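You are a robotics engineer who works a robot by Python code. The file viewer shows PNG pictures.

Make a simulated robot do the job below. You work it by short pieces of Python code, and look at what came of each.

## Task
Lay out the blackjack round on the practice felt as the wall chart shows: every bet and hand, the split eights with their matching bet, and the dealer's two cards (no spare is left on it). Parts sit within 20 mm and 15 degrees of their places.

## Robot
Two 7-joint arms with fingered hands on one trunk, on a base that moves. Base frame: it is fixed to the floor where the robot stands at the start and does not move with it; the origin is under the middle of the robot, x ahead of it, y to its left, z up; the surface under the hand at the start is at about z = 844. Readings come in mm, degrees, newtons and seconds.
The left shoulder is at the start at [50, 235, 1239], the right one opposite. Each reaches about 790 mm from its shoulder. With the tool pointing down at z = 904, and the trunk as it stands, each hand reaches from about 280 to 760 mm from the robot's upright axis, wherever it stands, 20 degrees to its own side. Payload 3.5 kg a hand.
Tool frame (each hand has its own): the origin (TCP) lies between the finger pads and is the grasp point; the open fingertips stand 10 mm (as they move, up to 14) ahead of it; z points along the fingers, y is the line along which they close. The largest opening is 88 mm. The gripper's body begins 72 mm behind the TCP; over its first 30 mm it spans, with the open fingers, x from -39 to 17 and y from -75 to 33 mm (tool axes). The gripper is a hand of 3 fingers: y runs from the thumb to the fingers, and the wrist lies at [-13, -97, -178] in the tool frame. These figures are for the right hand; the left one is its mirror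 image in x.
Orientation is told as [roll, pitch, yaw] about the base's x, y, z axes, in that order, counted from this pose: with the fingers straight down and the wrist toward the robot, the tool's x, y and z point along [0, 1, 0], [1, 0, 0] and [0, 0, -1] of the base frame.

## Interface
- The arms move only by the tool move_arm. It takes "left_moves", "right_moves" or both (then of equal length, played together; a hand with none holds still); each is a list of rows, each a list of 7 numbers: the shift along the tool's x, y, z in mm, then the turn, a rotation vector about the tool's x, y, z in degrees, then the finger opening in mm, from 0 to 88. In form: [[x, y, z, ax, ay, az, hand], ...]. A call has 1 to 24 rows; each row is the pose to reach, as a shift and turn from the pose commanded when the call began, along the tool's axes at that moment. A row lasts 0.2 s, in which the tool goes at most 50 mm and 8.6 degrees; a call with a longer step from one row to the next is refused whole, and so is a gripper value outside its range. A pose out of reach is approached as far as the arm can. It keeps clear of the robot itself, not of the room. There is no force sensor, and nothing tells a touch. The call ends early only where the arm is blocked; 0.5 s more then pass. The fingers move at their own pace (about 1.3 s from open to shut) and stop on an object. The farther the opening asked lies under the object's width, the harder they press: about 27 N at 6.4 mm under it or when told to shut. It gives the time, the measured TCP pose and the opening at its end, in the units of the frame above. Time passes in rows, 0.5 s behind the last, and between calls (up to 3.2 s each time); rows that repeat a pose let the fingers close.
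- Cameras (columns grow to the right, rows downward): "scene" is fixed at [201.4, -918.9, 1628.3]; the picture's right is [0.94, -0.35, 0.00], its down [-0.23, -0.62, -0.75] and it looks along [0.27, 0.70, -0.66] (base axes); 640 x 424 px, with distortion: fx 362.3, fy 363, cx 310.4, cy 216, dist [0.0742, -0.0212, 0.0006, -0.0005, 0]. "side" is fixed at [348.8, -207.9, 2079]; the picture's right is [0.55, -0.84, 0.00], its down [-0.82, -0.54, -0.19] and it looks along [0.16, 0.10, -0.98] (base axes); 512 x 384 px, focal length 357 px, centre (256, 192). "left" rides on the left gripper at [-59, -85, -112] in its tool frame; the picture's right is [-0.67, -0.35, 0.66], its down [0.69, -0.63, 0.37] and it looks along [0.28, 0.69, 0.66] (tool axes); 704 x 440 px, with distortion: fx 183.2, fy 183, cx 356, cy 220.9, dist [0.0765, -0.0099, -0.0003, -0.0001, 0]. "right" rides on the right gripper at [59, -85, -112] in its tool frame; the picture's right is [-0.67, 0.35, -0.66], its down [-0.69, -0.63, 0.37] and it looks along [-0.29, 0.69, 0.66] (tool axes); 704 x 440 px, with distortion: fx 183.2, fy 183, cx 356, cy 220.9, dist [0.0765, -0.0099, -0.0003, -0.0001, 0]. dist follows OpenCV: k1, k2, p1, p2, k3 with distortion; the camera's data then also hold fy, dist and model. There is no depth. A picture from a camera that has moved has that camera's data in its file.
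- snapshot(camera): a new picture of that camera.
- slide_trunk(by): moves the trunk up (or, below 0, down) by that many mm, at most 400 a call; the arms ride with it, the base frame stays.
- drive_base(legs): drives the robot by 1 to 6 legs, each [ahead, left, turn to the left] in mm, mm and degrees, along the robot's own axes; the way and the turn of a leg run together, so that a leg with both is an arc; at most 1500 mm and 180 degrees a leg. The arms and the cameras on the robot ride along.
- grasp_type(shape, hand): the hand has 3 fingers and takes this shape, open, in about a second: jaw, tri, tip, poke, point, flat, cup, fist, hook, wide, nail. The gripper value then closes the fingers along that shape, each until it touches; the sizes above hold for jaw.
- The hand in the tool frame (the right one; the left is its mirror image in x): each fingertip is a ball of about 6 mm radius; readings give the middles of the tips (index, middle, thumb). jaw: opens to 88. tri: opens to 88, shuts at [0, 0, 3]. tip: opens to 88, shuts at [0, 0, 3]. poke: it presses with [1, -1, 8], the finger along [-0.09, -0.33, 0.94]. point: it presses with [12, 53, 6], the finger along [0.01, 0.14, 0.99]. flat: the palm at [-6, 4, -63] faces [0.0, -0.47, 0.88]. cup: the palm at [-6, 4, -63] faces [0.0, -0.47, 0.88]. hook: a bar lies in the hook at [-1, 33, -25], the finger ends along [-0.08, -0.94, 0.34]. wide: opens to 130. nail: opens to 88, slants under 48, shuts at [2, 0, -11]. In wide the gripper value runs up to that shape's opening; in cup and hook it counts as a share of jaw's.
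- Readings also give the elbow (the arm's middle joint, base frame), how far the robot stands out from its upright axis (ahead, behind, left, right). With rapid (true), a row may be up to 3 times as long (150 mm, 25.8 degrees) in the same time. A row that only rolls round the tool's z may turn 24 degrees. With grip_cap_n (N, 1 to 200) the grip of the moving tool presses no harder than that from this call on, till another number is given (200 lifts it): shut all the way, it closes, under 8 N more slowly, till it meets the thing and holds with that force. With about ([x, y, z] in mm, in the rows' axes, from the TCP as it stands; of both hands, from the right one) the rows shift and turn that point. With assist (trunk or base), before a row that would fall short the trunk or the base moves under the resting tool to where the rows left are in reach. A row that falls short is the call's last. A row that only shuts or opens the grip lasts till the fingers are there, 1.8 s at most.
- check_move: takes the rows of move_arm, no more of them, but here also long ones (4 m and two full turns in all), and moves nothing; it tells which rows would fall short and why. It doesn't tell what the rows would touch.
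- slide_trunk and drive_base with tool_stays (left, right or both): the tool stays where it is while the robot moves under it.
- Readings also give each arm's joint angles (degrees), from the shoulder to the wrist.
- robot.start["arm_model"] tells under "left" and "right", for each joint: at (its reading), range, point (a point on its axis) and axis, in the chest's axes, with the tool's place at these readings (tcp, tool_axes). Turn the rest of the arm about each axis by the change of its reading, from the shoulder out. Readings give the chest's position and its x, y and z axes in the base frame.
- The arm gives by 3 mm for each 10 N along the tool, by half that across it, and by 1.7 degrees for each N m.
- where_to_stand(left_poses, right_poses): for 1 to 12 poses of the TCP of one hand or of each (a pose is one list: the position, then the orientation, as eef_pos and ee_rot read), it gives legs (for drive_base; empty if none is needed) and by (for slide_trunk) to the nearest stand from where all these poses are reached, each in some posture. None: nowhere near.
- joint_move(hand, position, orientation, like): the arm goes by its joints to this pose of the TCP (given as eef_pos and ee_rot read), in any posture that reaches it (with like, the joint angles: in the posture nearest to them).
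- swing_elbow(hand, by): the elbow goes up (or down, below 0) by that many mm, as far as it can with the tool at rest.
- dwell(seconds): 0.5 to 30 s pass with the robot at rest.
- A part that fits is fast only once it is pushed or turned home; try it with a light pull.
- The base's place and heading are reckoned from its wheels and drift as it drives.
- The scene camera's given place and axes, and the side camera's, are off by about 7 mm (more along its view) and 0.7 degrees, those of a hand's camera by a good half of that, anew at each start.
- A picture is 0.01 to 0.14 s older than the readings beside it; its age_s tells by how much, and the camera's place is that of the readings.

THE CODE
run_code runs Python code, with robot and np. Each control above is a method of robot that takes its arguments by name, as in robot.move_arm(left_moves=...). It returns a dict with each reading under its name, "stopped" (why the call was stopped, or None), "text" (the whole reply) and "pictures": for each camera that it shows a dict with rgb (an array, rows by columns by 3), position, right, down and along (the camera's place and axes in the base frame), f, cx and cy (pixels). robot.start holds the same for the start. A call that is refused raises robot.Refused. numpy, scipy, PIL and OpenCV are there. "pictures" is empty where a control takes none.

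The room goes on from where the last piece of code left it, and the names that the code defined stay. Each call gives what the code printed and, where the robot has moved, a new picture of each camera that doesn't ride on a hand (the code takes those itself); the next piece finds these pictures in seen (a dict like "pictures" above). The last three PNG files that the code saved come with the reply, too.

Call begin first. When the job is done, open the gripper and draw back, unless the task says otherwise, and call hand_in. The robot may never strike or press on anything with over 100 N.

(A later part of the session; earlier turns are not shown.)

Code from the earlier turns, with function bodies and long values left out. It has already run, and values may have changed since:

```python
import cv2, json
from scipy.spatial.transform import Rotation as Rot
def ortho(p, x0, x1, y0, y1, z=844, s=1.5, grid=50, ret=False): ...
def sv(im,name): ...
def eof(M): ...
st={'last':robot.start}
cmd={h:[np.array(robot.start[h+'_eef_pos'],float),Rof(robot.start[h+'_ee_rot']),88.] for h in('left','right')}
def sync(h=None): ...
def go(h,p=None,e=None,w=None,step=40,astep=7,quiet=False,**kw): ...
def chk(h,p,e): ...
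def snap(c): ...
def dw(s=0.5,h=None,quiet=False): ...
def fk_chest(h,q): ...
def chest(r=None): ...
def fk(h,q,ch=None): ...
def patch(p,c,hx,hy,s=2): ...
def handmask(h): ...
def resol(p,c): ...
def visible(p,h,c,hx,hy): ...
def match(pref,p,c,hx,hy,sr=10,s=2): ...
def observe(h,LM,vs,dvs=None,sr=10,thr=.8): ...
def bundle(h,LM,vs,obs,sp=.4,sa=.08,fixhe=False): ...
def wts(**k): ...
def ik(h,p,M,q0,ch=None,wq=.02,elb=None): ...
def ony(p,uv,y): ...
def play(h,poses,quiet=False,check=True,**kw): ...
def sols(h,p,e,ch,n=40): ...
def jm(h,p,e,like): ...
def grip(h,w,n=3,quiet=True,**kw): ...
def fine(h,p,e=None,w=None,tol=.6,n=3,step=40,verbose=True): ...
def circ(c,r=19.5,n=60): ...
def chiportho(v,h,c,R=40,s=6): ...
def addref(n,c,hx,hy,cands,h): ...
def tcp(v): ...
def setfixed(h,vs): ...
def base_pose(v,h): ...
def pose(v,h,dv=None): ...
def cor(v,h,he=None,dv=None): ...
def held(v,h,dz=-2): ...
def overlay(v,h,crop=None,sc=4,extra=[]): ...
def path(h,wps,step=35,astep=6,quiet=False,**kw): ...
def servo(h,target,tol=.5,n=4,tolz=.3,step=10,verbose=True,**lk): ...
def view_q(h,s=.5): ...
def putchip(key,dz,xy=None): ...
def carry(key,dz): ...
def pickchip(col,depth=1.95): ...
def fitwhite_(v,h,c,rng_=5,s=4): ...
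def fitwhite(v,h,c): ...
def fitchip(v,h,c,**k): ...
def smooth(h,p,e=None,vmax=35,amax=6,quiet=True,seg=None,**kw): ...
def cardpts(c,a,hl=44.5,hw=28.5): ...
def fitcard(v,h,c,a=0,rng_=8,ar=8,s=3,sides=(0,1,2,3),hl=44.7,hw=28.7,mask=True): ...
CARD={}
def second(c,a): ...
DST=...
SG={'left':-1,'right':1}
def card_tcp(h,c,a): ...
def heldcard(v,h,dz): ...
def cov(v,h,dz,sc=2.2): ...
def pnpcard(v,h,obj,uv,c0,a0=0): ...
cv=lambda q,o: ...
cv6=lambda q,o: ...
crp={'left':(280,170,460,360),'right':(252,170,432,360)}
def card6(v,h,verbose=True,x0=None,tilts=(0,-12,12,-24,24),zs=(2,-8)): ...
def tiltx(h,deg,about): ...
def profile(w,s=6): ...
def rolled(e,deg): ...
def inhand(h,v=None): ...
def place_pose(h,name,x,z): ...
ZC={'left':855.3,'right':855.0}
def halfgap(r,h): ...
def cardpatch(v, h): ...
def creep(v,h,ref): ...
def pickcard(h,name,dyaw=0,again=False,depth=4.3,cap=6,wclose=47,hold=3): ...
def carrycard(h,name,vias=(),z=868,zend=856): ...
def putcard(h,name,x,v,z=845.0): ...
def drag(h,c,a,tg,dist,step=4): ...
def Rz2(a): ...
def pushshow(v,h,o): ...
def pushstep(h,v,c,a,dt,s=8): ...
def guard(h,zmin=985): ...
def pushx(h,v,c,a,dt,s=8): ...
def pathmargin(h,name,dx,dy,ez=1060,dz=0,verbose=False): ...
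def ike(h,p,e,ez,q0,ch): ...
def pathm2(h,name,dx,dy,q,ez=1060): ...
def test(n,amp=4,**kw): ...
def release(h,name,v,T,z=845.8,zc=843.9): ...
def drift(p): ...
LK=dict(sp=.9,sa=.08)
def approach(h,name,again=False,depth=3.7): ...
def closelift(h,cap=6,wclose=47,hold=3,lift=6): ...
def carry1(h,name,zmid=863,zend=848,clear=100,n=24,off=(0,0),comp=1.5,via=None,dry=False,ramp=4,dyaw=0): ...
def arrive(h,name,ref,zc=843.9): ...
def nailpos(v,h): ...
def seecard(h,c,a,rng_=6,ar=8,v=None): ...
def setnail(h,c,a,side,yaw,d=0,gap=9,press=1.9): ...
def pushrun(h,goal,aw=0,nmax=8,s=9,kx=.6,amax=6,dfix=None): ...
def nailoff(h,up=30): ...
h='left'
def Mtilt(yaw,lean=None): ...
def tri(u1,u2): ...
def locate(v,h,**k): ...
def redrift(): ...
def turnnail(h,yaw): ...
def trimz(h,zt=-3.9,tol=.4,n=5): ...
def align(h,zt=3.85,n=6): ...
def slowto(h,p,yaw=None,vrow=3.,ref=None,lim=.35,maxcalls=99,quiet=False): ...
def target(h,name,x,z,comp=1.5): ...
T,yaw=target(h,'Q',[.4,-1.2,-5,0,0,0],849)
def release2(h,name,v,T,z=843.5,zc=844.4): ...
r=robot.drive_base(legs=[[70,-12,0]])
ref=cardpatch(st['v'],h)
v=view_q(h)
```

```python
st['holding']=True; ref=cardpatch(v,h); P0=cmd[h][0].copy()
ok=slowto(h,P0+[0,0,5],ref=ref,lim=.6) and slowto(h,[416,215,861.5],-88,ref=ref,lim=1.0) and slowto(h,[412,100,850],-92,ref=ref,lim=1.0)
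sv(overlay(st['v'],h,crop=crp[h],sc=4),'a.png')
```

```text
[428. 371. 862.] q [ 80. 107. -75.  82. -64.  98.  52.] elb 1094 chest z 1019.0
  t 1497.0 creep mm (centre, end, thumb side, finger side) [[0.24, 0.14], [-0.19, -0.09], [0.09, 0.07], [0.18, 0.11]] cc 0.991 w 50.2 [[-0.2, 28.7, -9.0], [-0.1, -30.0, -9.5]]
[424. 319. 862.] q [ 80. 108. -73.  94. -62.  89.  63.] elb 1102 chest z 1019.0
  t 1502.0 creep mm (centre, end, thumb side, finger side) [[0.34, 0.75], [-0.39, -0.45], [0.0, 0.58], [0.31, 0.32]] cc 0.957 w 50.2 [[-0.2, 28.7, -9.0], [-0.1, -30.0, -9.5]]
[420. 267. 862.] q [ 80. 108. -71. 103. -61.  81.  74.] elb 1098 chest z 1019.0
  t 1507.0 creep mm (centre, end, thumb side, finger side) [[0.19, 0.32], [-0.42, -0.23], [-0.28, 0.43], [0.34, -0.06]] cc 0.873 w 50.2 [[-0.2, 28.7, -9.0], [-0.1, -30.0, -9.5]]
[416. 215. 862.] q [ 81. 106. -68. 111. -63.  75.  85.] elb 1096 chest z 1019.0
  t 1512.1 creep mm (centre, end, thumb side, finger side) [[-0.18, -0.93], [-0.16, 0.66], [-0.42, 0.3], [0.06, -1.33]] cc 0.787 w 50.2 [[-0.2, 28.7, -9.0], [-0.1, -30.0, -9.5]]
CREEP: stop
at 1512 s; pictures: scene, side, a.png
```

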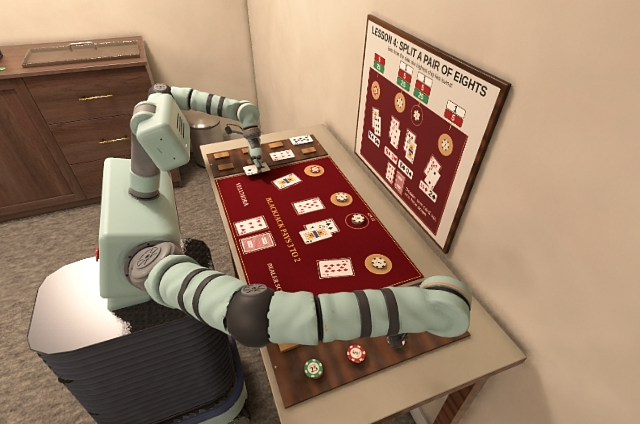

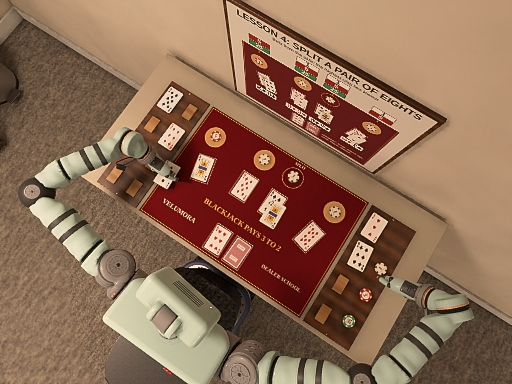

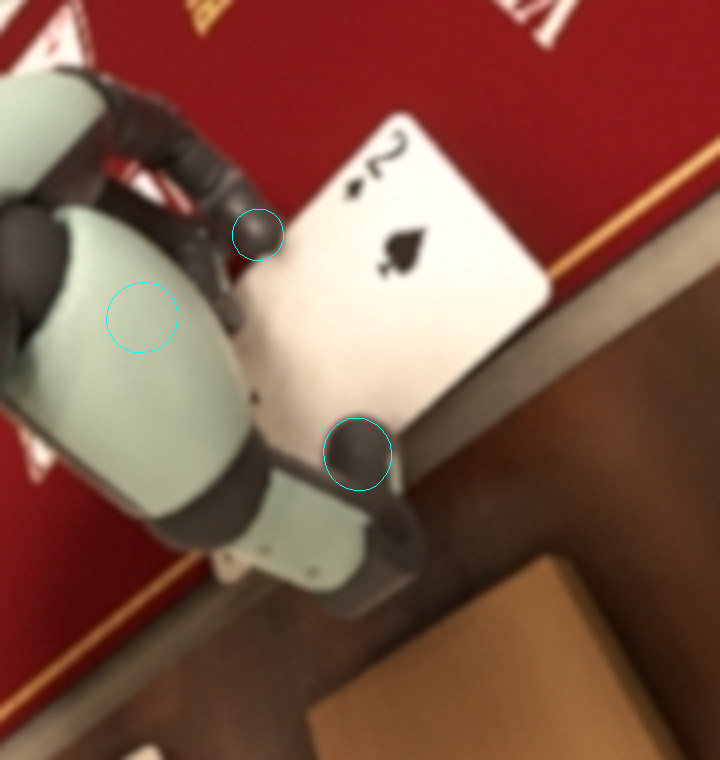

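```python
def hp(a):
    a=a.astype(np.float32); bg=cv2.GaussianBlur(cv2.morphologyEx(a,cv2.MORPH_CLOSE,np.ones((51,51),np.uint8)),(0,0),4)
    return np.clip(.8-a/(bg+1e-3),0,1).astype(np.float32)
def creep(v,h,ref):
    a=cardpatch(v,h); Wm=np.eye(2,3,dtype=np.float32)
    try: cc,Wm=cv2.findTransformECC(hp(ref),hp(a),Wm,cv2.MOTION_TRANSLATION,(3,100,1e-5),None,5)
    except Exception as ex: print('creep: no match'); return None
    d=np.tile(Wm[:,2]/3,(4,1))
    print('  t',v['t'],'slip mm',np.round(d[0],2).tolist(),'cc',round(cc,3),'w',v['w'],v['tips'][[0,2]].tolist())
    return d if cc>.8 else None
d=creep(st['v'],h,ref); sv((np.hstack([hp(ref),hp(cardpatch(st['v'],h))])*400).clip(0,255).astype(np.uint8)[...,None].repeat(3,2),'a.png')
```

```text
  t 1512.1 slip mm [-0.09000000357627869, 0.019999999552965164] cc 0.998 w 50.2 [[-0.2, 28.7, -9.0], [-0.1, -30.0, -9.5]]
at 1512 s; pictures: a.png
```

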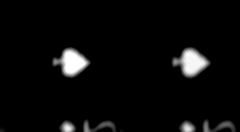

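```python
T,yaw=target(h,'2s',[0,-.7,-4.5,0,0,-.5],849); print(T,yaw)
ok=slowto(h,[412,100,850],-92,ref=ref,lim=.6) and slowto(h,[412,-235,850],-101,ref=ref,lim=.7) and slowto(h,T-drift(T)[:3],yaw,ref=ref,lim=.9)
print(ok); v=arrive(h,'2s',ref,zc=844.4)
```

```text
[ 470.6811364  -324.90361224  849.        ] -104.5
[414. 158. 856.] q [ 87. 100. -72. 117. -66.  69.  97.] elb 1088 chest z 1018.1
  t 1517.3 slip mm [-0.10999999940395355, 0.05000000074505806] cc 0.998 w 50.2 [[-0.2, 28.7, -9.0], [-0.1, -30.0, -9.5]]
[412. 100. 850.] q [ 89.  93. -71. 122. -71.  64. 109.] elb 1069 chest z 1018.1
  t 1522.5 slip mm [-0.11999999731779099, 0.07000000029802322] cc 0.998 w 50.2 [[-0.2, 28.7, -9.0], [-0.1, -30.0, -9.5]]
[412.  44. 850.] q [ 93.  83. -73. 122. -77.  62. 121.] elb 1067 chest z 1020.4
  t 1527.7 slip mm [-0.14000000059604645, 0.10000000149011612] cc 0.998 w 50.2 [[-0.2, 28.7, -9.0], [-0.1, -30.0, -9.5]]
[412. -12. 850.] q [ 96.  74. -74. 121. -83.  60. 131.] elb 1059 chest z 1020.4
  t 1533.0 slip mm [-0.1599999964237213, 0.11999999731779099] cc 0.998 w 50.2 [[-0.2, 28.7, -9.0], [-0.1, -30.0, -9.5]]
[412. -68. 850.] q [100.  63. -74. 118. -87.  60. 139.] elb 1052 chest z 1020.4
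  t 1538.8 slip mm [-0.17000000178813934, 0.12999999523162842] cc 0.996 w 50.2 [[-0.2, 28.7, -9.0], [-0.1, -30.0, -9.5]]
[ 412. -123.  850.] q [104.  53. -77. 113. -90.  58. 144.] elb 1055 chest z 1017.7
  t 1544.2 slip mm [-0.18000000715255737, 0.14000000059604645] cc 0.996 w 50.2 [[-0.2, 28.7, -9.0], [-0.1, -30.0, -9.5]]
[ 412. -179.  850.] q [106.  43. -77. 106. -91.  58. 147.] elb 1048 chest z 1017.7
  t 1549.2 slip mm [-0.1899999976158142, 0.15000000596046448] cc 0.996 w 50.2 [[-0.2, 28.7, -9.0], [-0.1, -30.0, -9.5]]
[ 412. -235.  850.] q [109.  33. -78.  96. -91.  59. 146.] elb 1046 chest z 1017.7
  t 1554.6 slip mm [-0.20000000298023224, 0.1599999964237213] cc 0.996 w 50.2 [[-0.2, 28.7, -9.0], [-0.1, -30.0, -9.5]]
[ 441. -281.  850.] q [110.  22. -77.  79. -87.  63. 134.] elb 1041 chest z 1017.5
  t 1559.7 slip mm [-0.20000000298023224, 0.18000000715255737] cc 0.998 w 50.2 [[-0.2, 28.7, -9.0], [-0.1, -30.0, -9.5]]
[ 471. -327.  849.] q [113.  10. -76.  56. -83.  70. 120.] elb 1035 chest z 1017.5
  t 1564.8 slip mm [-0.2199999988079071, 0.18000000715255737] cc 0.997 w 50.2 [[-0.2, 28.7, -9.0], [-0.1, -30.0, -9.5]]
True
  t 1565.3 slip mm [-0.20999999344348907, 0.18000000715255737] cc 0.998 w 50.2 [[-0.2, 28.7, -9.0], [-0.1, -30.0, -9.5]]
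locate [ 472.6 -326.3  848.1] dv [-0.24  1.25  0.9  -0.    0.01  0.06] sd [0.64 0.75 0.79] rms 0.01 1
t 1565.3 card6 [-0.5  1.5 -0.9 -1.6 -3.4 -0.8] score 57 finger edge [30.  -1.7] thumb edge [-27.   -0.1] w 50.2
at 1565 s; pictures: scene, side, b.png
```

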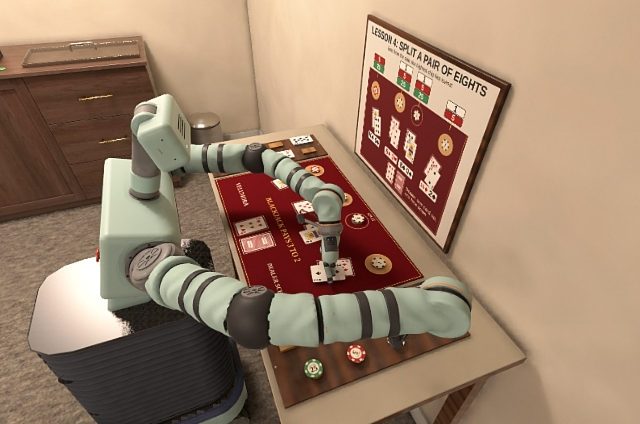

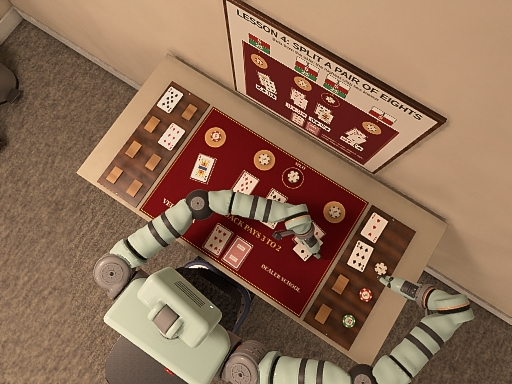

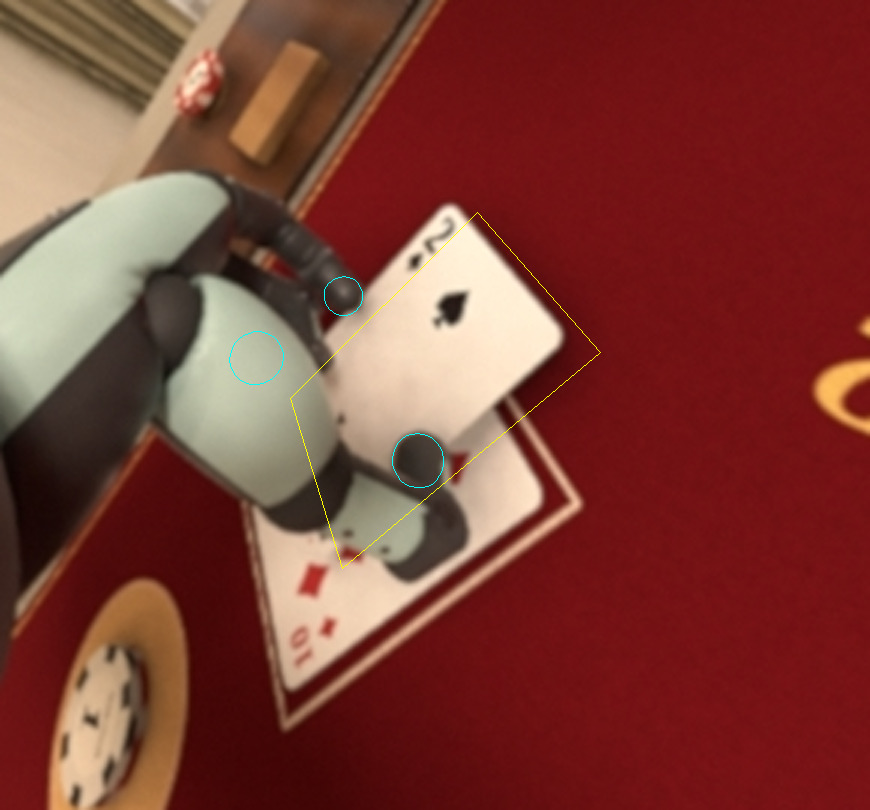

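```python
v=release2(h,'2s',v,T,z=843.9)
```

```text
locate [ 471.6 -324.4  844.2] dv [ 0.34  1.    0.33 -0.    0.01  0.06] sd [0.62 0.76 0.73] rms 0.01 1
grip 56.5 -> 56.8 [[-0.2, 33.9, -5.7], [6.3, -3.2, -40.1], [-0.2, -34.4, -6.6]] [ 470.  -324.9  845.6]
locate [ 470.9 -323.5  884.8] dv [0.7  1.13 0.3  0.03 0.   0.16] sd [0.23 0.3  0.43] rms 0.11 2
2s lies at [ 472.1 -325.1] -12.7 error [ 0.9 -2.3] 1.3 score 76
at 1572 s; pictures: scene, side, b.png
```

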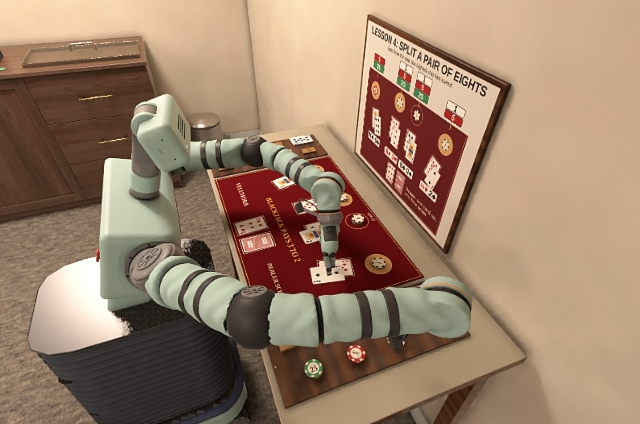

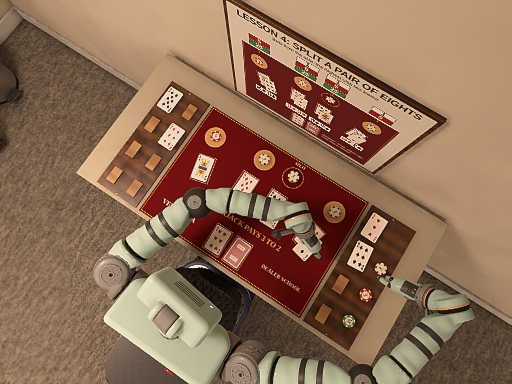

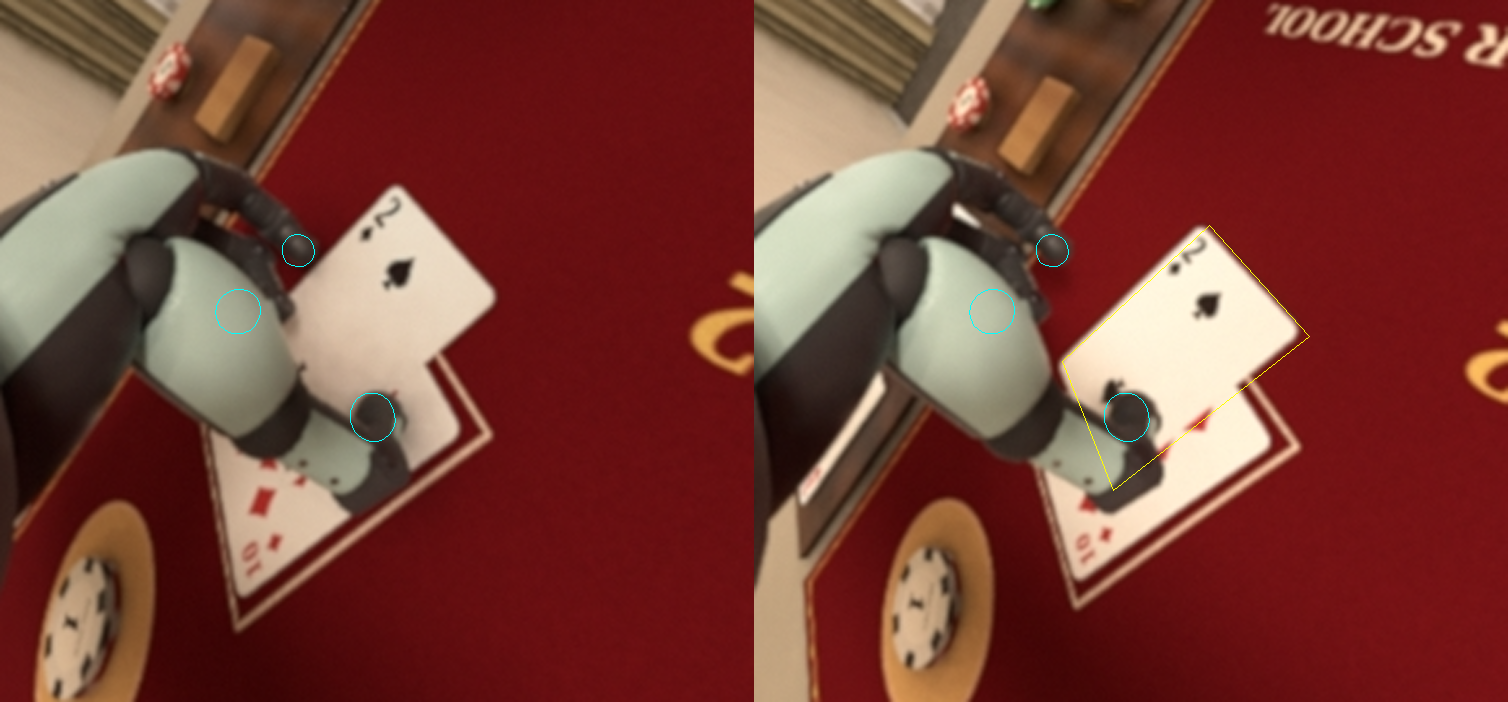

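```python
smooth(h,cmd[h][0]+[0,10,45],vmax=25)
smooth(h,[470,50,960],[0,0,-92],vmax=35)
smooth(h,[440,400,990],[0,0,-88],vmax=35,quiet=False)
r=robot.drive_base(legs=[[66,20,0]]); st['last']=r; print(r['robot x, y, heading'],r['chest position'],r['stopped']); sync()
redrift()
h='right'; print(st['last']['right_joint angles'],st['last']['right_elbow'])
x,v=approach(h,'6c',depth=3.8); print(st['last']['right_joint angles'],st['last']['right_elbow'])
print(chk(h,[480,107,846],[0,0,104])[:200])
print(align(h))
```

```text
left [440.2, 400.9, 990.2] [0.1, 0.0, -87.8] w 57.1 q [100.6, 101.4, -74.8, 62.3, -91.0, 134.8, 37.4] elbow [180.2, 402.0, 1109.7]
[32.0, -86.3, -0.5] [97.5, -87.9, 1018.7] None
locate [505.2 420.3 989. ] dv [-2.38  1.   -1.37  0.03  0.06  0.2 ] sd [3.06 2.45 3.78] rms 0.0 2
locate [ 559.1 -559.3  977.2] dv [ 1.06  1.89  0.68 -0.   -0.24  0.25] sd [0.71 0.66 0.96] rms 0.08 6
{'d': array([-0.66151469,  1.44656004]), 'th': np.float64(0.21567835024684373), 'p': array([532.8, -70.7])}
[132.1, 87.8, -124.1, 55.1, -66.8, 121.3, 36.5] [295.3, -563.8, 1144.2]
right [537.3, -490.7, 889.5] [0.2, 0.1, 94.8] w 56.8 q [125.9, 93.6, -120.4, 81.4, -58.2, 95.3, 52.8] elbow [271.4, -580.8, 1124.7]
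locate [ 540.3 -488.2  870.8] dv [ 1.22  2.42  0.61 -0.04 -0.02  0.25] sd [0.14 0.27 0.38] rms 0.05 3
card (array([ 539.75728275, -489.36475863,  855.        ]), np.float64(5.161353599559991), np.float64(85.38446044921875)) 56.8 [[-0.3, 34.0, -4.8], [-6.1, -3.5, -39.1], [0.1, -35.0, -6.2]]
  servo [ 539.5  -488.42  850.97] err [ 0.01 -0.47  0.23] cmd [ 537.4 -489.9  850.1]
t 1591.6 card6 [ -1.2  14.7  19.  -23.9   8.6  -4.2] score 74 finger edge [40.7  7.4] thumb edge [-11.3  30.7] w 56.8
[120.0, 92.0, -120.2, 81.8, -54.8, 89.4, 51.2] [281.6, -581.1, 1116.1]
every row is in reach
right fingertips at the last pose, as now bent (base frame): [[472.0, 140.0, 851.0], [488.0, 105.0, 885.0], [489.0, 73.0, 852.0]]
t 1592.1 card6 [-0.1  4.5  1.5 -3.9  2.6 -1.5] score 69 finger edge [32.9 -0.4] thumb edge [-23.9   3.5] w 56.8
   depth 0.68 (locate 4.0 ) y 2.72 x -0.11 yaw -1.49
t 1593.2 card6 [-0.8  4.9  0.6 -5.   2.7  0.1] score 68 finger edge [33.3 -1.8] thumb edge [-23.4   3.1] w 56.8
   depth 2.03 (locate 6.0 ) y 2.8 x -0.76 yaw 0.1
t 1594.1 card6 [ -1.1  14.9  16.3 -21.2  10.5  -3.8] score 75 finger edge [41.5  5.8] thumb edge [-11.6  26.7] w 56.5
   depth -7.01 (locate 6.9 ) y 7.55 x -1.12 yaw -3.76
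t 1595.3 card6 [ -0.3  13.6  14.1 -24.2  11.8  -3.3] score 71 finger edge [39.6  2.3] thumb edge [-12.3  25.8] w 55.6
   depth -5.3 (locate 7.9 ) y 6.61 x -0.33 yaw -3.25
time_s: 1596.0
left_eef_pos: [504.2, 421.2, 988.8]
left_ee_rot: [0.1, 0.0, -87.8]
left_width: 57.1
left_shape: nail
left_fingertips: [[0.4, 34.3, -5.6], [6.3, -3.2, -40.1], [0.6, -34.7, -7.3]]
left_joint angles: [100.6, 100.9, -74.9, 61.8, -91.2, 134.9, 37.4]
left_elbow: [251.8, 420.9, 1107.3]
right_eef_pos: [537.7, -475.5, 846.1]
right_ee_rot: [-0.5, 0.2, 101.5]
right_width: 55.6
right_shape: nail
right_fingertips: [[0.0, 30.4, -7.6], [-6.1, -3.5, -39.1], [-0.1, -36.7, -6.4]]
right_joint angles: [121.0, 89.0, -122.6, 81.7, -54.0, 90.2, 45.9]
right_elbow: [296.1, -574.6, 1114.4]
right joints allow a turn about the tool's z of: [70.0, -270.0]
trunk travel left (down, up): [-109.0, 346.0]
robot x, y, heading: [31.8, -86.4, -0.5]
stands out: [599.0, 249.0, 666.0, 555.0]
chest position: [94.0, -86.3, 1020.0]
chest axes: [[0.9512, -0.0088, -0.3086], [0.0088, 1.0, -0.0015], [0.3086, -0.0012, 0.9512]]
Traceback (most recent call last):
  File "code199", line 9, in <module>
    print(align(h))
          ~~~~~^^^
  File "code187", line 9, in align
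    go(h,cmd[h][0]+d,M@Rot.from_euler('z',.8*x[5]*(abs(x[5])>.5),degrees=True).as_matrix(),quiet=True,check=False)
    ~~^^^^^^^^^^^^^^^^^^^^^^^^^^^^^^^^^^^^^^^^^^^^^^^^^^^^^^^^^^^^^^^^^^^^^^^^^^^^^^^^^^^^^^^^^^^^^^^^^^^^^^^^^^^^
  File "code4", line 42, in go
    return play(h,rows_to(h,[(p,M,w)],step,astep),quiet,**kw)
  File "code16", line 13, in play
    print(r['text']); sync(h); raise RuntimeError('stopped/short %.1f'%err)
                               ^^^^^^^^^^^^^^^^^^^^^^^^^^^^^^^^^^^^^^^^^^^^
RuntimeError: stopped/short 13.5
at 1596 s; pictures: scene, side, a.png
```

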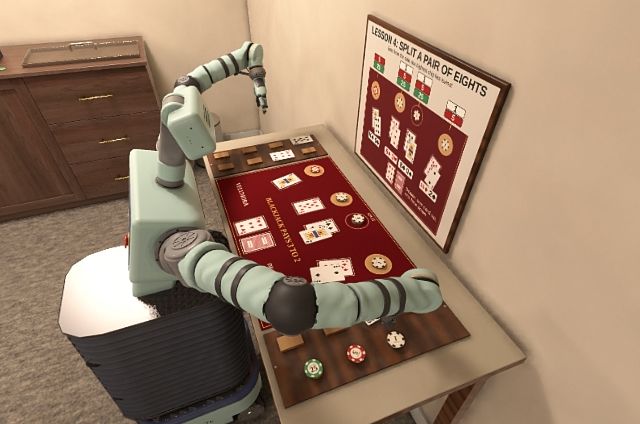

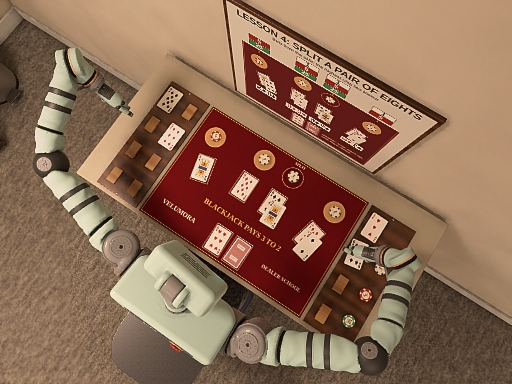

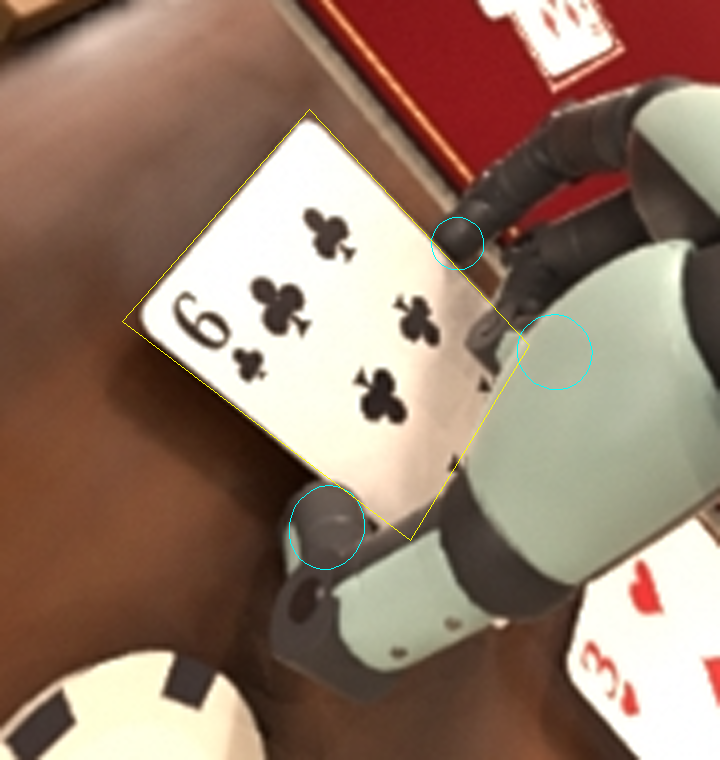

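```python
p=snap('right'); im0=cv2.resize(p['rgb'][130:400,192:482],None,fx=2.6,fy=2.6,interpolation=cv2.INTER_CUBIC)
r=robot.move_arm(right_moves=[[0,0,-4*k,0,0,0,56.5] for k in (1,2,2.75)]); st['last']=r; print(r['right_eef_pos'],r['right_ee_rot'],r['right_fingertips'],r['right_width'])
v=view_q(h); locate(v,h,**LK)
sv(np.hstack([im0,overlay(v,h,crop=(192,130,482,400),sc=2.6)]),'a.png')
```

```text
[536.7, -474.0, 847.7] [-0.3, 0.6, 101.7] [[-0.3, 37.0, -4.1], [-6.1, -3.5, -39.1], [-2.2, -31.9, -6.0]] 58.2
locate [ 538.6 -472.3  846.9] dv [1.23 3.33 0.79 0.01 0.01 0.19] sd [0.27 0.12 0.17] rms 0.01 3
at 1598 s; pictures: scene, side, a.png
```

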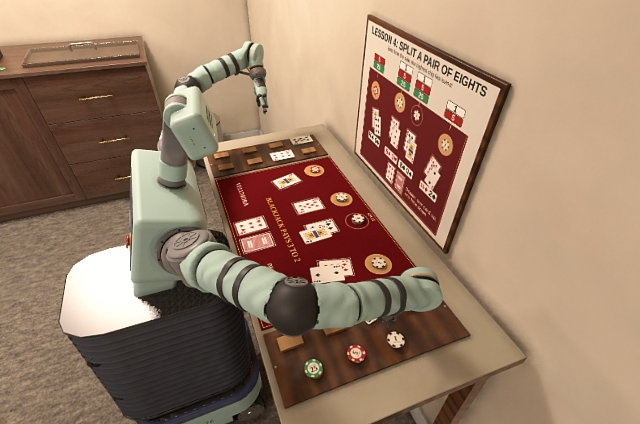

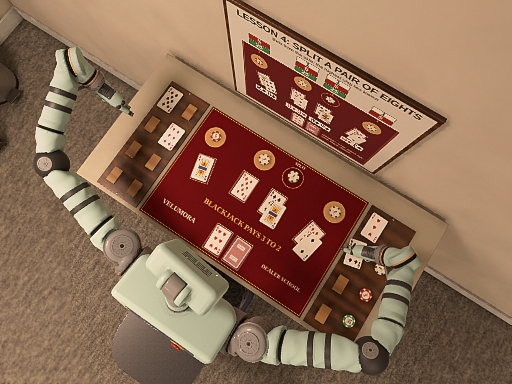

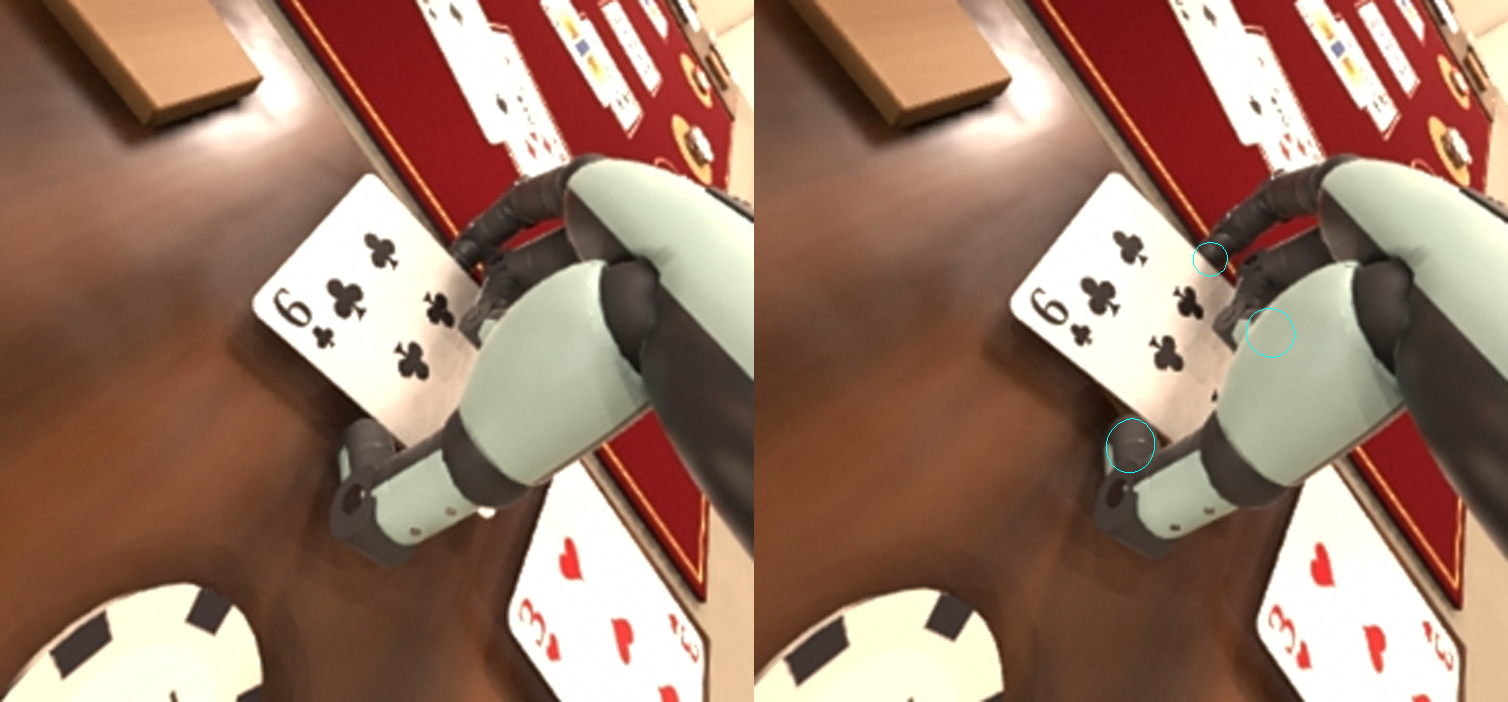

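```python
o=fitcard(v,h,np.array([539,-474,855.]),8,rng_=8,ar=8); print(o)
sv(np.hstack([overlay(v,h,crop=(252,170,452,370),sc=4,extra=[cardpts(o[0],o[1])]),ortho(cor(v,h),470,603.4,-545,-411.6,z=855,s=6,grid=20)[:800]]),'b.png')
print(cmd[h])
```

```text
(array([ 537.36080477, -470.58764505,  855.        ]), np.float64(13.779567193885795), np.float64(65.15187072753906))
[array([ 537.7, -475.5,  846.1]), array([[-0.97988132, -0.19936672,  0.00924725],
       [-0.19939019,  0.97991873, -0.00168065],
       [-0.00872648, -0.00349065, -0.99995583]]), 56.5]
at 1598 s; pictures: b.png
```

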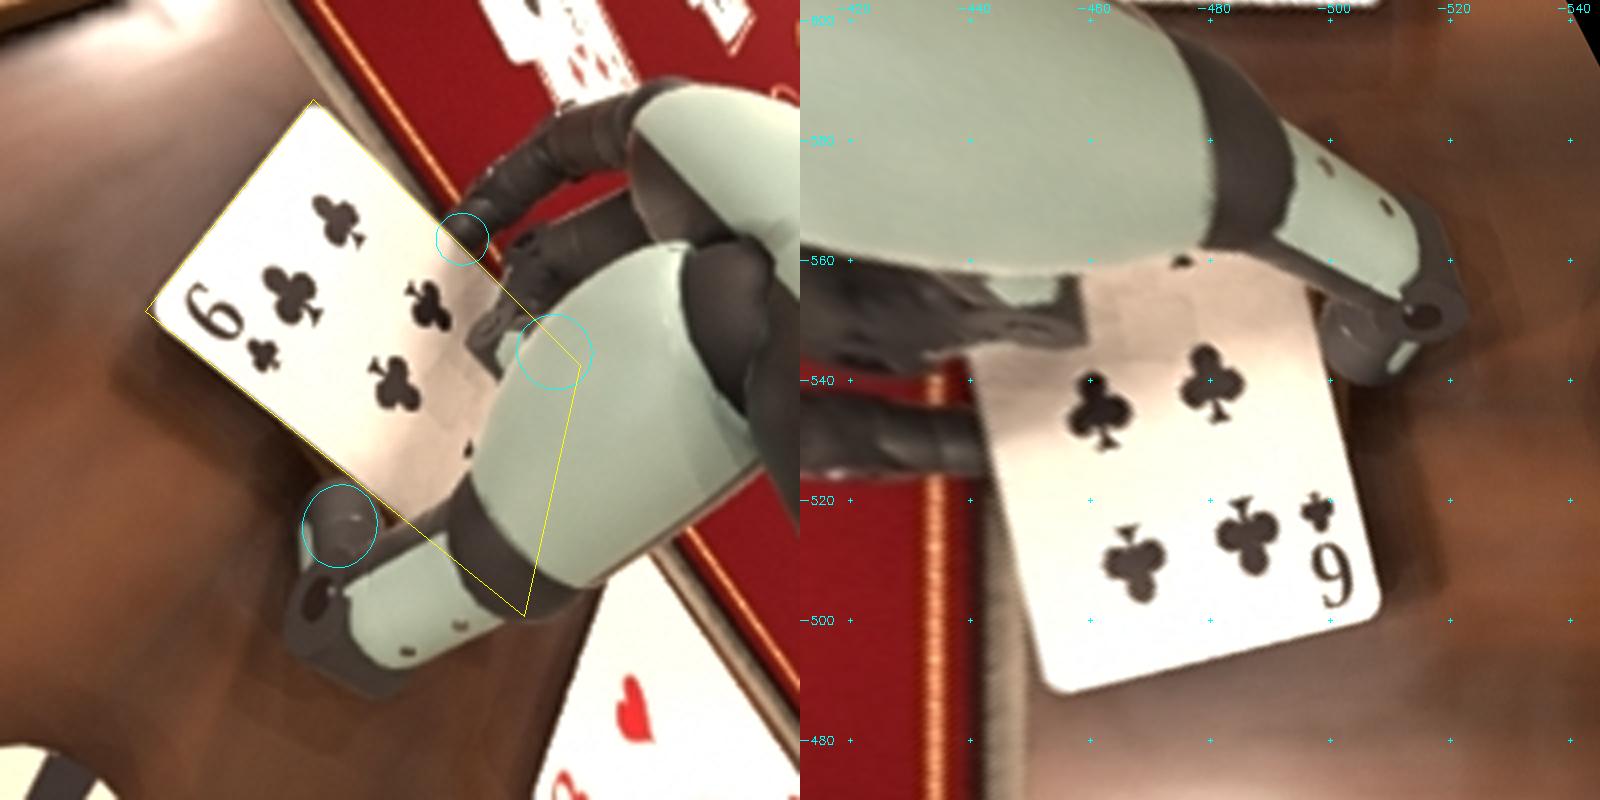

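```python
def rel(h,d,n=3,w=56.5):
    r=robot.move_arm(**{h+'_moves':[[d[0]*k/n,d[1]*k/n,d[2]*k/n,0,0,0,w] for k in range(1,n+1)]}); st['last']=r
    v=view_q(h); T=locate(v,h,verbose=False,**LK); print('TCP',np.round(T,1),r[h+'_ee_rot'],v['tips'][[0,2]].tolist()); return v
v=rel(h,[0,0,-5.5],n=4)
o=fitcard(v,h,o[0],o[1],rng_=4,ar=4); print(o)
sv(overlay(v,h,crop=(252,170,452,370),sc=4,extra=[cardpts(o[0],o[1])]),'b.png')
```

```text
TCP [ 538.7 -473.1  849.3] [-0.2, 0.2, 101.9] [[-0.6, 33.8, -5.1], [-0.5, -34.6, -6.0]]
(array([ 536.66757345, -472.96072965,  855.        ]), np.float64(12.442555767447034), np.float64(59.57863235473633))
at 1599 s; pictures: scene, side, b.png
```

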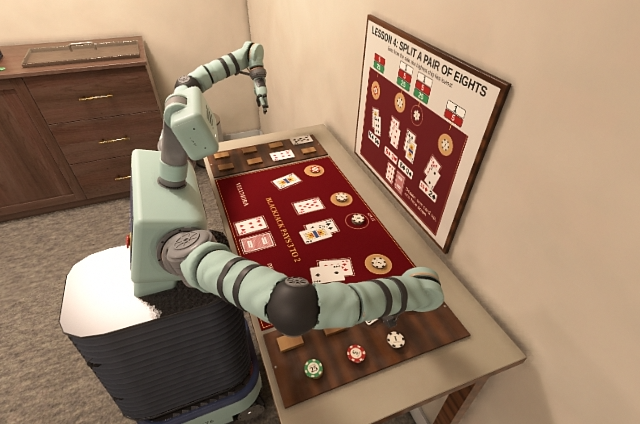

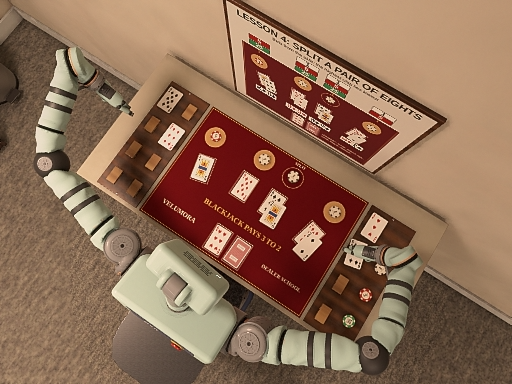

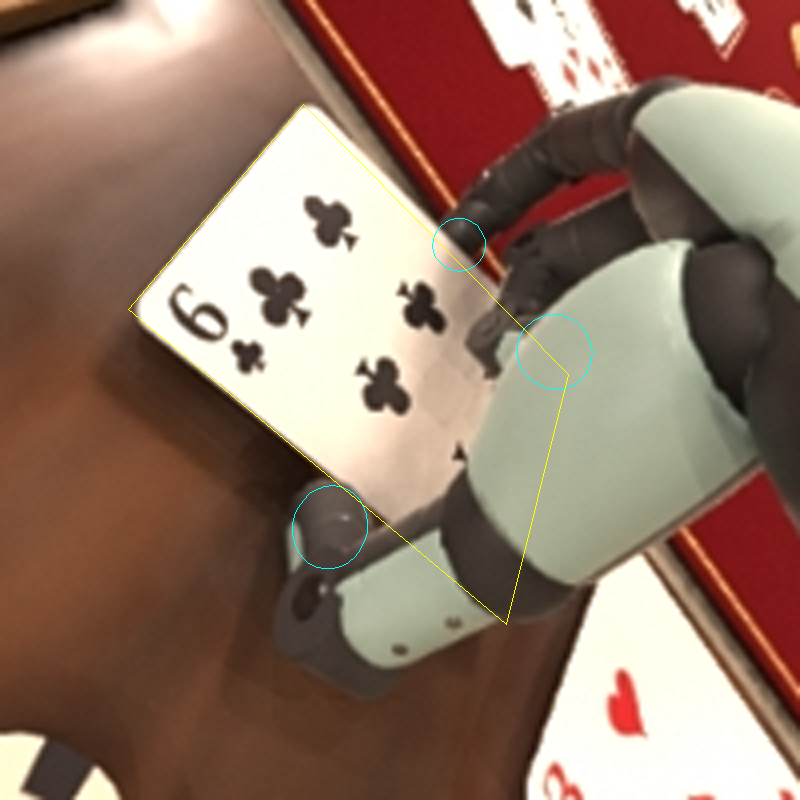

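```python
v=rel(h,[0,-6,0],n=4); o=fitcard(v,h,o[0]+[1,-5,0],o[1],rng_=4,ar=4); print(o); ims=[overlay(v,h,crop=(252,170,452,370),sc=3.6,extra=[cardpts(o[0],o[1])])]
v=rel(h,[0,-6,0],n=4); o=fitcard(v,h,o[0]+[1,-5,0],o[1],rng_=4,ar=4); print(o); ims.append(overlay(v,h,crop=(252,170,452,370),sc=3.6,extra=[cardpts(o[0],o[1])]))
sv(np.hstack(ims),'b.png')
```

```text
TCP [ 540.  -479.6  849.1] [-0.2, 0.1, 102.0] [[-0.6, 33.8, -5.1], [-0.5, -34.6, -6.0]]
(array([ 537.98818101, -479.64482083,  855.        ]), np.float64(12.416866996307977), np.float64(57.28807830810547))
TCP [ 541.8 -485.1  849.1] [-0.2, 0.1, 101.9] [[-0.6, 33.8, -5.1], [-0.5, -34.6, -6.0]]
(array([ 539.54273656, -485.18892232,  855.        ]), np.float64(12.98908496814225), np.float64(57.04807662963867))
at 1603 s; pictures: scene, side, b.png
```

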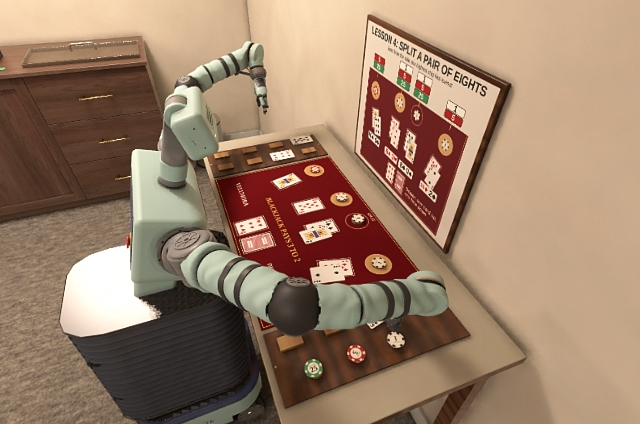

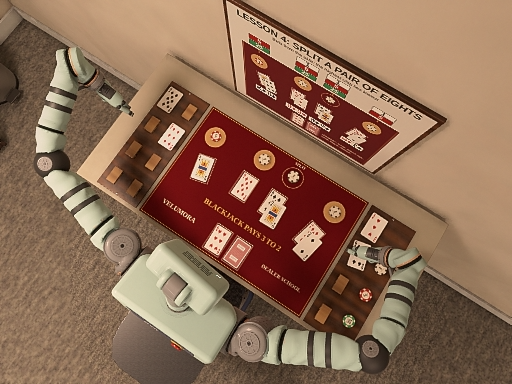

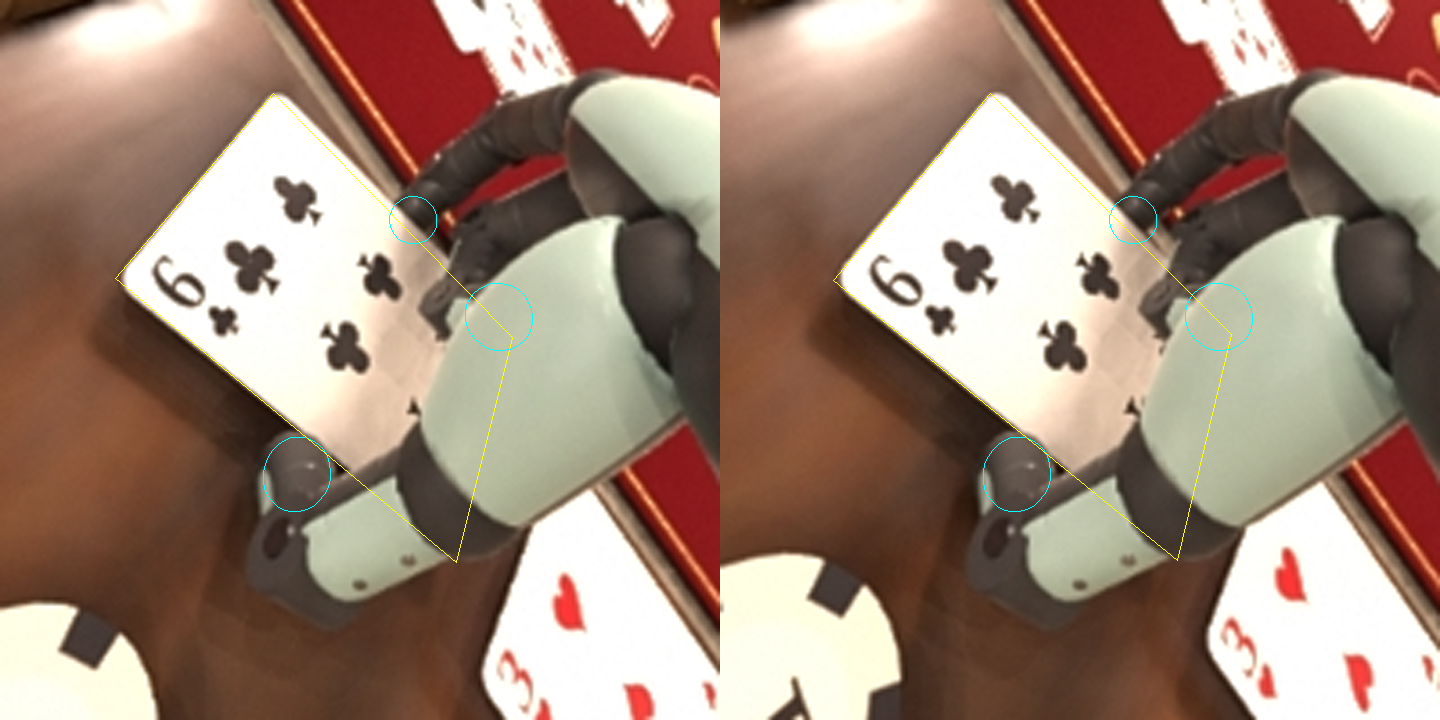

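```python
ims=[]
for d in ([0,.8,0],[0,.5,-3],[0,1.5,-4]):
    v=rel(h,d,n=3); o=fitcard(v,h,o[0],o[1],rng_=4,ar=4); print(o); ims.append(overlay(v,h,crop=(252,170,432,350),sc=3,extra=[cardpts(o[0],o[1])]))
sv(np.hstack(ims),'b.png')
```

```text
TCP [ 541.3 -484.6  850. ] [-0.1, 0.2, 102.0] [[-0.6, 33.8, -5.1], [-0.5, -34.6, -6.0]]
(array([ 539.17503785, -484.40045162,  855.        ]), np.float64(13.038987251297584), np.float64(56.14868927001953))
TCP [ 541.6 -484.1  852.5] [-0.1, 0.1, 101.9] [[-0.6, 33.8, -5.1], [-0.5, -34.6, -6.0]]
(array([ 539.53074071, -484.98093591,  855.        ]), np.float64(13.158915357608205), np.float64(58.5634651184082))
TCP [ 541.  -482.2  855.8] [-0.1, 0.1, 101.9] [[-0.6, 33.8, -5.1], [-0.5, -34.6, -6.0]]
(array([ 538.60983389, -483.29966481,  855.        ]), np.float64(13.271019915119954), np.float64(73.75240325927734))
at 1607 s; pictures: scene, side, b.png
```

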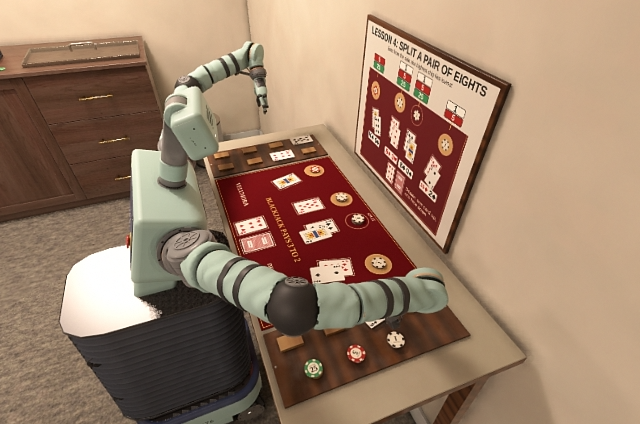

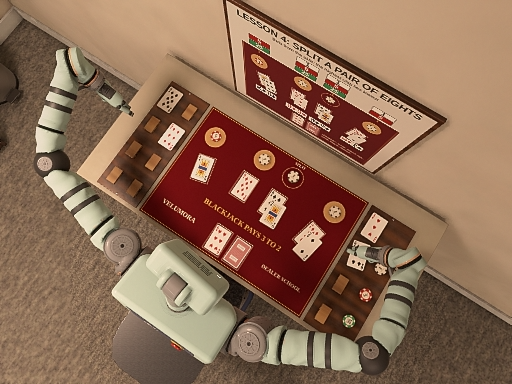

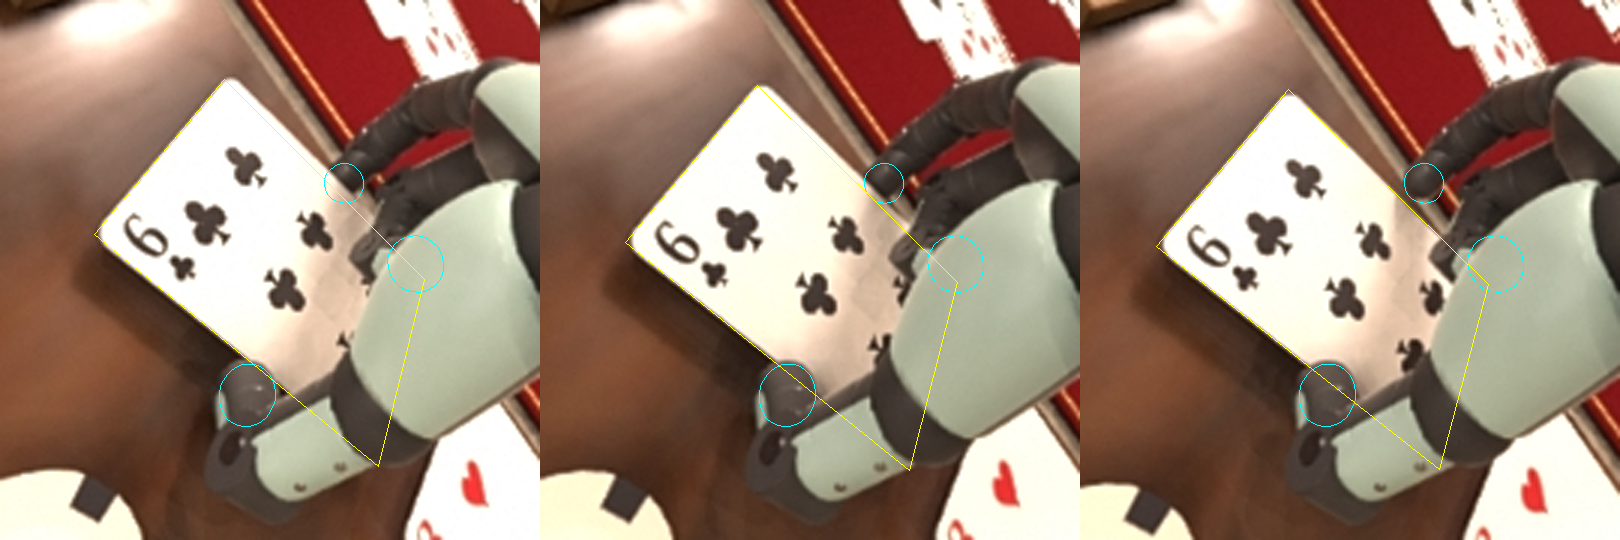

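```python
CARD['6c']=(o[0],o[1])
v=rel(h,[0,-1,-16],n=5); cmd[h][0]=v['p0'].copy(); cmd[h][1]=v['M0'].copy(); cmd[h][2]=56.5; print(eof(cmd[h][1]))
def align2(h,name,zt=3.9,n=6):
    for i in range(n):
        v=view_q(h); T=locate(v,h,verbose=False,**LK); M=pose(v,h)[1]; o=fitcard(v,h,CARD[name][0],CARD[name][1],rng_=2,ar=2); x=M.T@(o[0]-T); dep=ZC[h]-T[2]; dy=o[1]+90*SG[h]-eof(M)[2]
        print('   depth',round(dep,2),'x,y',np.round(x[:2],2),'yaw',round(dy,2),'score',round(o[2]),np.round(o[0][:2],1),'tilt',np.round(eof(M)[:2],2))
        sv(overlay(v,h,crop=crp[h],sc=4,extra=[cardpts(o[0],o[1])]),'a.png')
        if abs(dep-zt)>2 or np.abs(x[:2]).max()>3 or abs(dy)>2.5 or o[2]<40: print('implausible: stop'); return False
        if abs(dep-zt)<.3 and abs(x[1]+.4)<.6 and abs(x[0])<1 and abs(dy)<.7: return True
        d=cmd[h][1]@[.7*x[0]*(abs(x[0])>.7),.7*(x[1]+.4)*(abs(x[1]+.4)>.45),0]+[0,0,.7*(dep-zt)*(abs(dep-zt)>.25)]
        go(h,cmd[h][0]+np.clip(d,-1,1),Rot.from_euler('z',np.clip(.8*dy,-1,1)*(abs(dy)>.5),degrees=True).as_matrix()@cmd[h][1],quiet=True,check=False)
    return False
x,v=approach(h,'6c',again=True,depth=3.6); print(st['last']['right_joint angles'],st['last']['right_elbow'])
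print(align2(h,'6c'))
```

```text
TCP [ 541.3 -484.1  872.8] [-0.2, 0.2, 101.9] [[-0.6, 33.8, -5.1], [-0.5, -34.6, -6.0]]
[-5.69793494e-02  1.59267358e-01  1.01919496e+02]
locate [ 538.6 -482.4  870.4] dv [1.64 2.21 0.13 0.   0.   0.19] sd [0.63 0.83 0.53] rms 0.02 2
card (array([ 538.68673761, -483.48330418,  855.        ]), np.float64(13.04250784740185), np.float64(77.1442642211914)) 57.0 [[-0.6, 33.8, -5.1], [-6.1, -3.5, -39.1], [-0.5, -34.6, -6.0]]
  servo [ 539.4  -483.52  851.3 ] err [-1.02  0.48  0.1 ] cmd [ 537.7 -485.7  850.9]
  servo [ 538.49 -483.51  852.07] err [-0.11  0.47 -0.67] cmd [ 536.7 -485.3  851. ]
  servo [ 537.92 -483.09  851.6 ] err [ 0.46  0.05 -0.2 ] cmd [ 536.6 -484.9  850.5]
t 1617.5 card6 [ -1.   14.3  18.5 -20.9   7.9  -4.3] score 73 finger edge [40.9  8.2] thumb edge [-12.2  28.7] w 57.0
[120.8, 89.8, -121.2, 80.8, -56.6, 94.1, 43.7] [292.7, -574.4, 1116.0]
   depth 3.42 x,y [0.58 0.45] yaw -0.41 score 67 [ 537.2 -482.8] tilt [0.09 0.04]
   depth 3.89 x,y [0.47 0.6 ] yaw 0.23 score 67 [ 537.2 -481.4] tilt [0.06 0.09]
   depth 3.88 x,y [0.48 0.62] yaw 0.22 score 65 [ 537.2 -481.4] tilt [0.07 0.09]
   depth 4.27 x,y [0.38 0.61] yaw 0.27 score 66 [ 536.7 -480.9] tilt [0.06 0.07]
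   depth 4.26 x,y [0.36 0.65] yaw 0.35 score 67 [ 536.8 -480.9] tilt [0.07 0.07]
   depth 3.49 x,y [ 0.66 -0.17] yaw -1.43 score 60 [ 536.4 -480.9] tilt [0.1  0.05]
False
at 1623 s; pictures: scene, side, a.png
```

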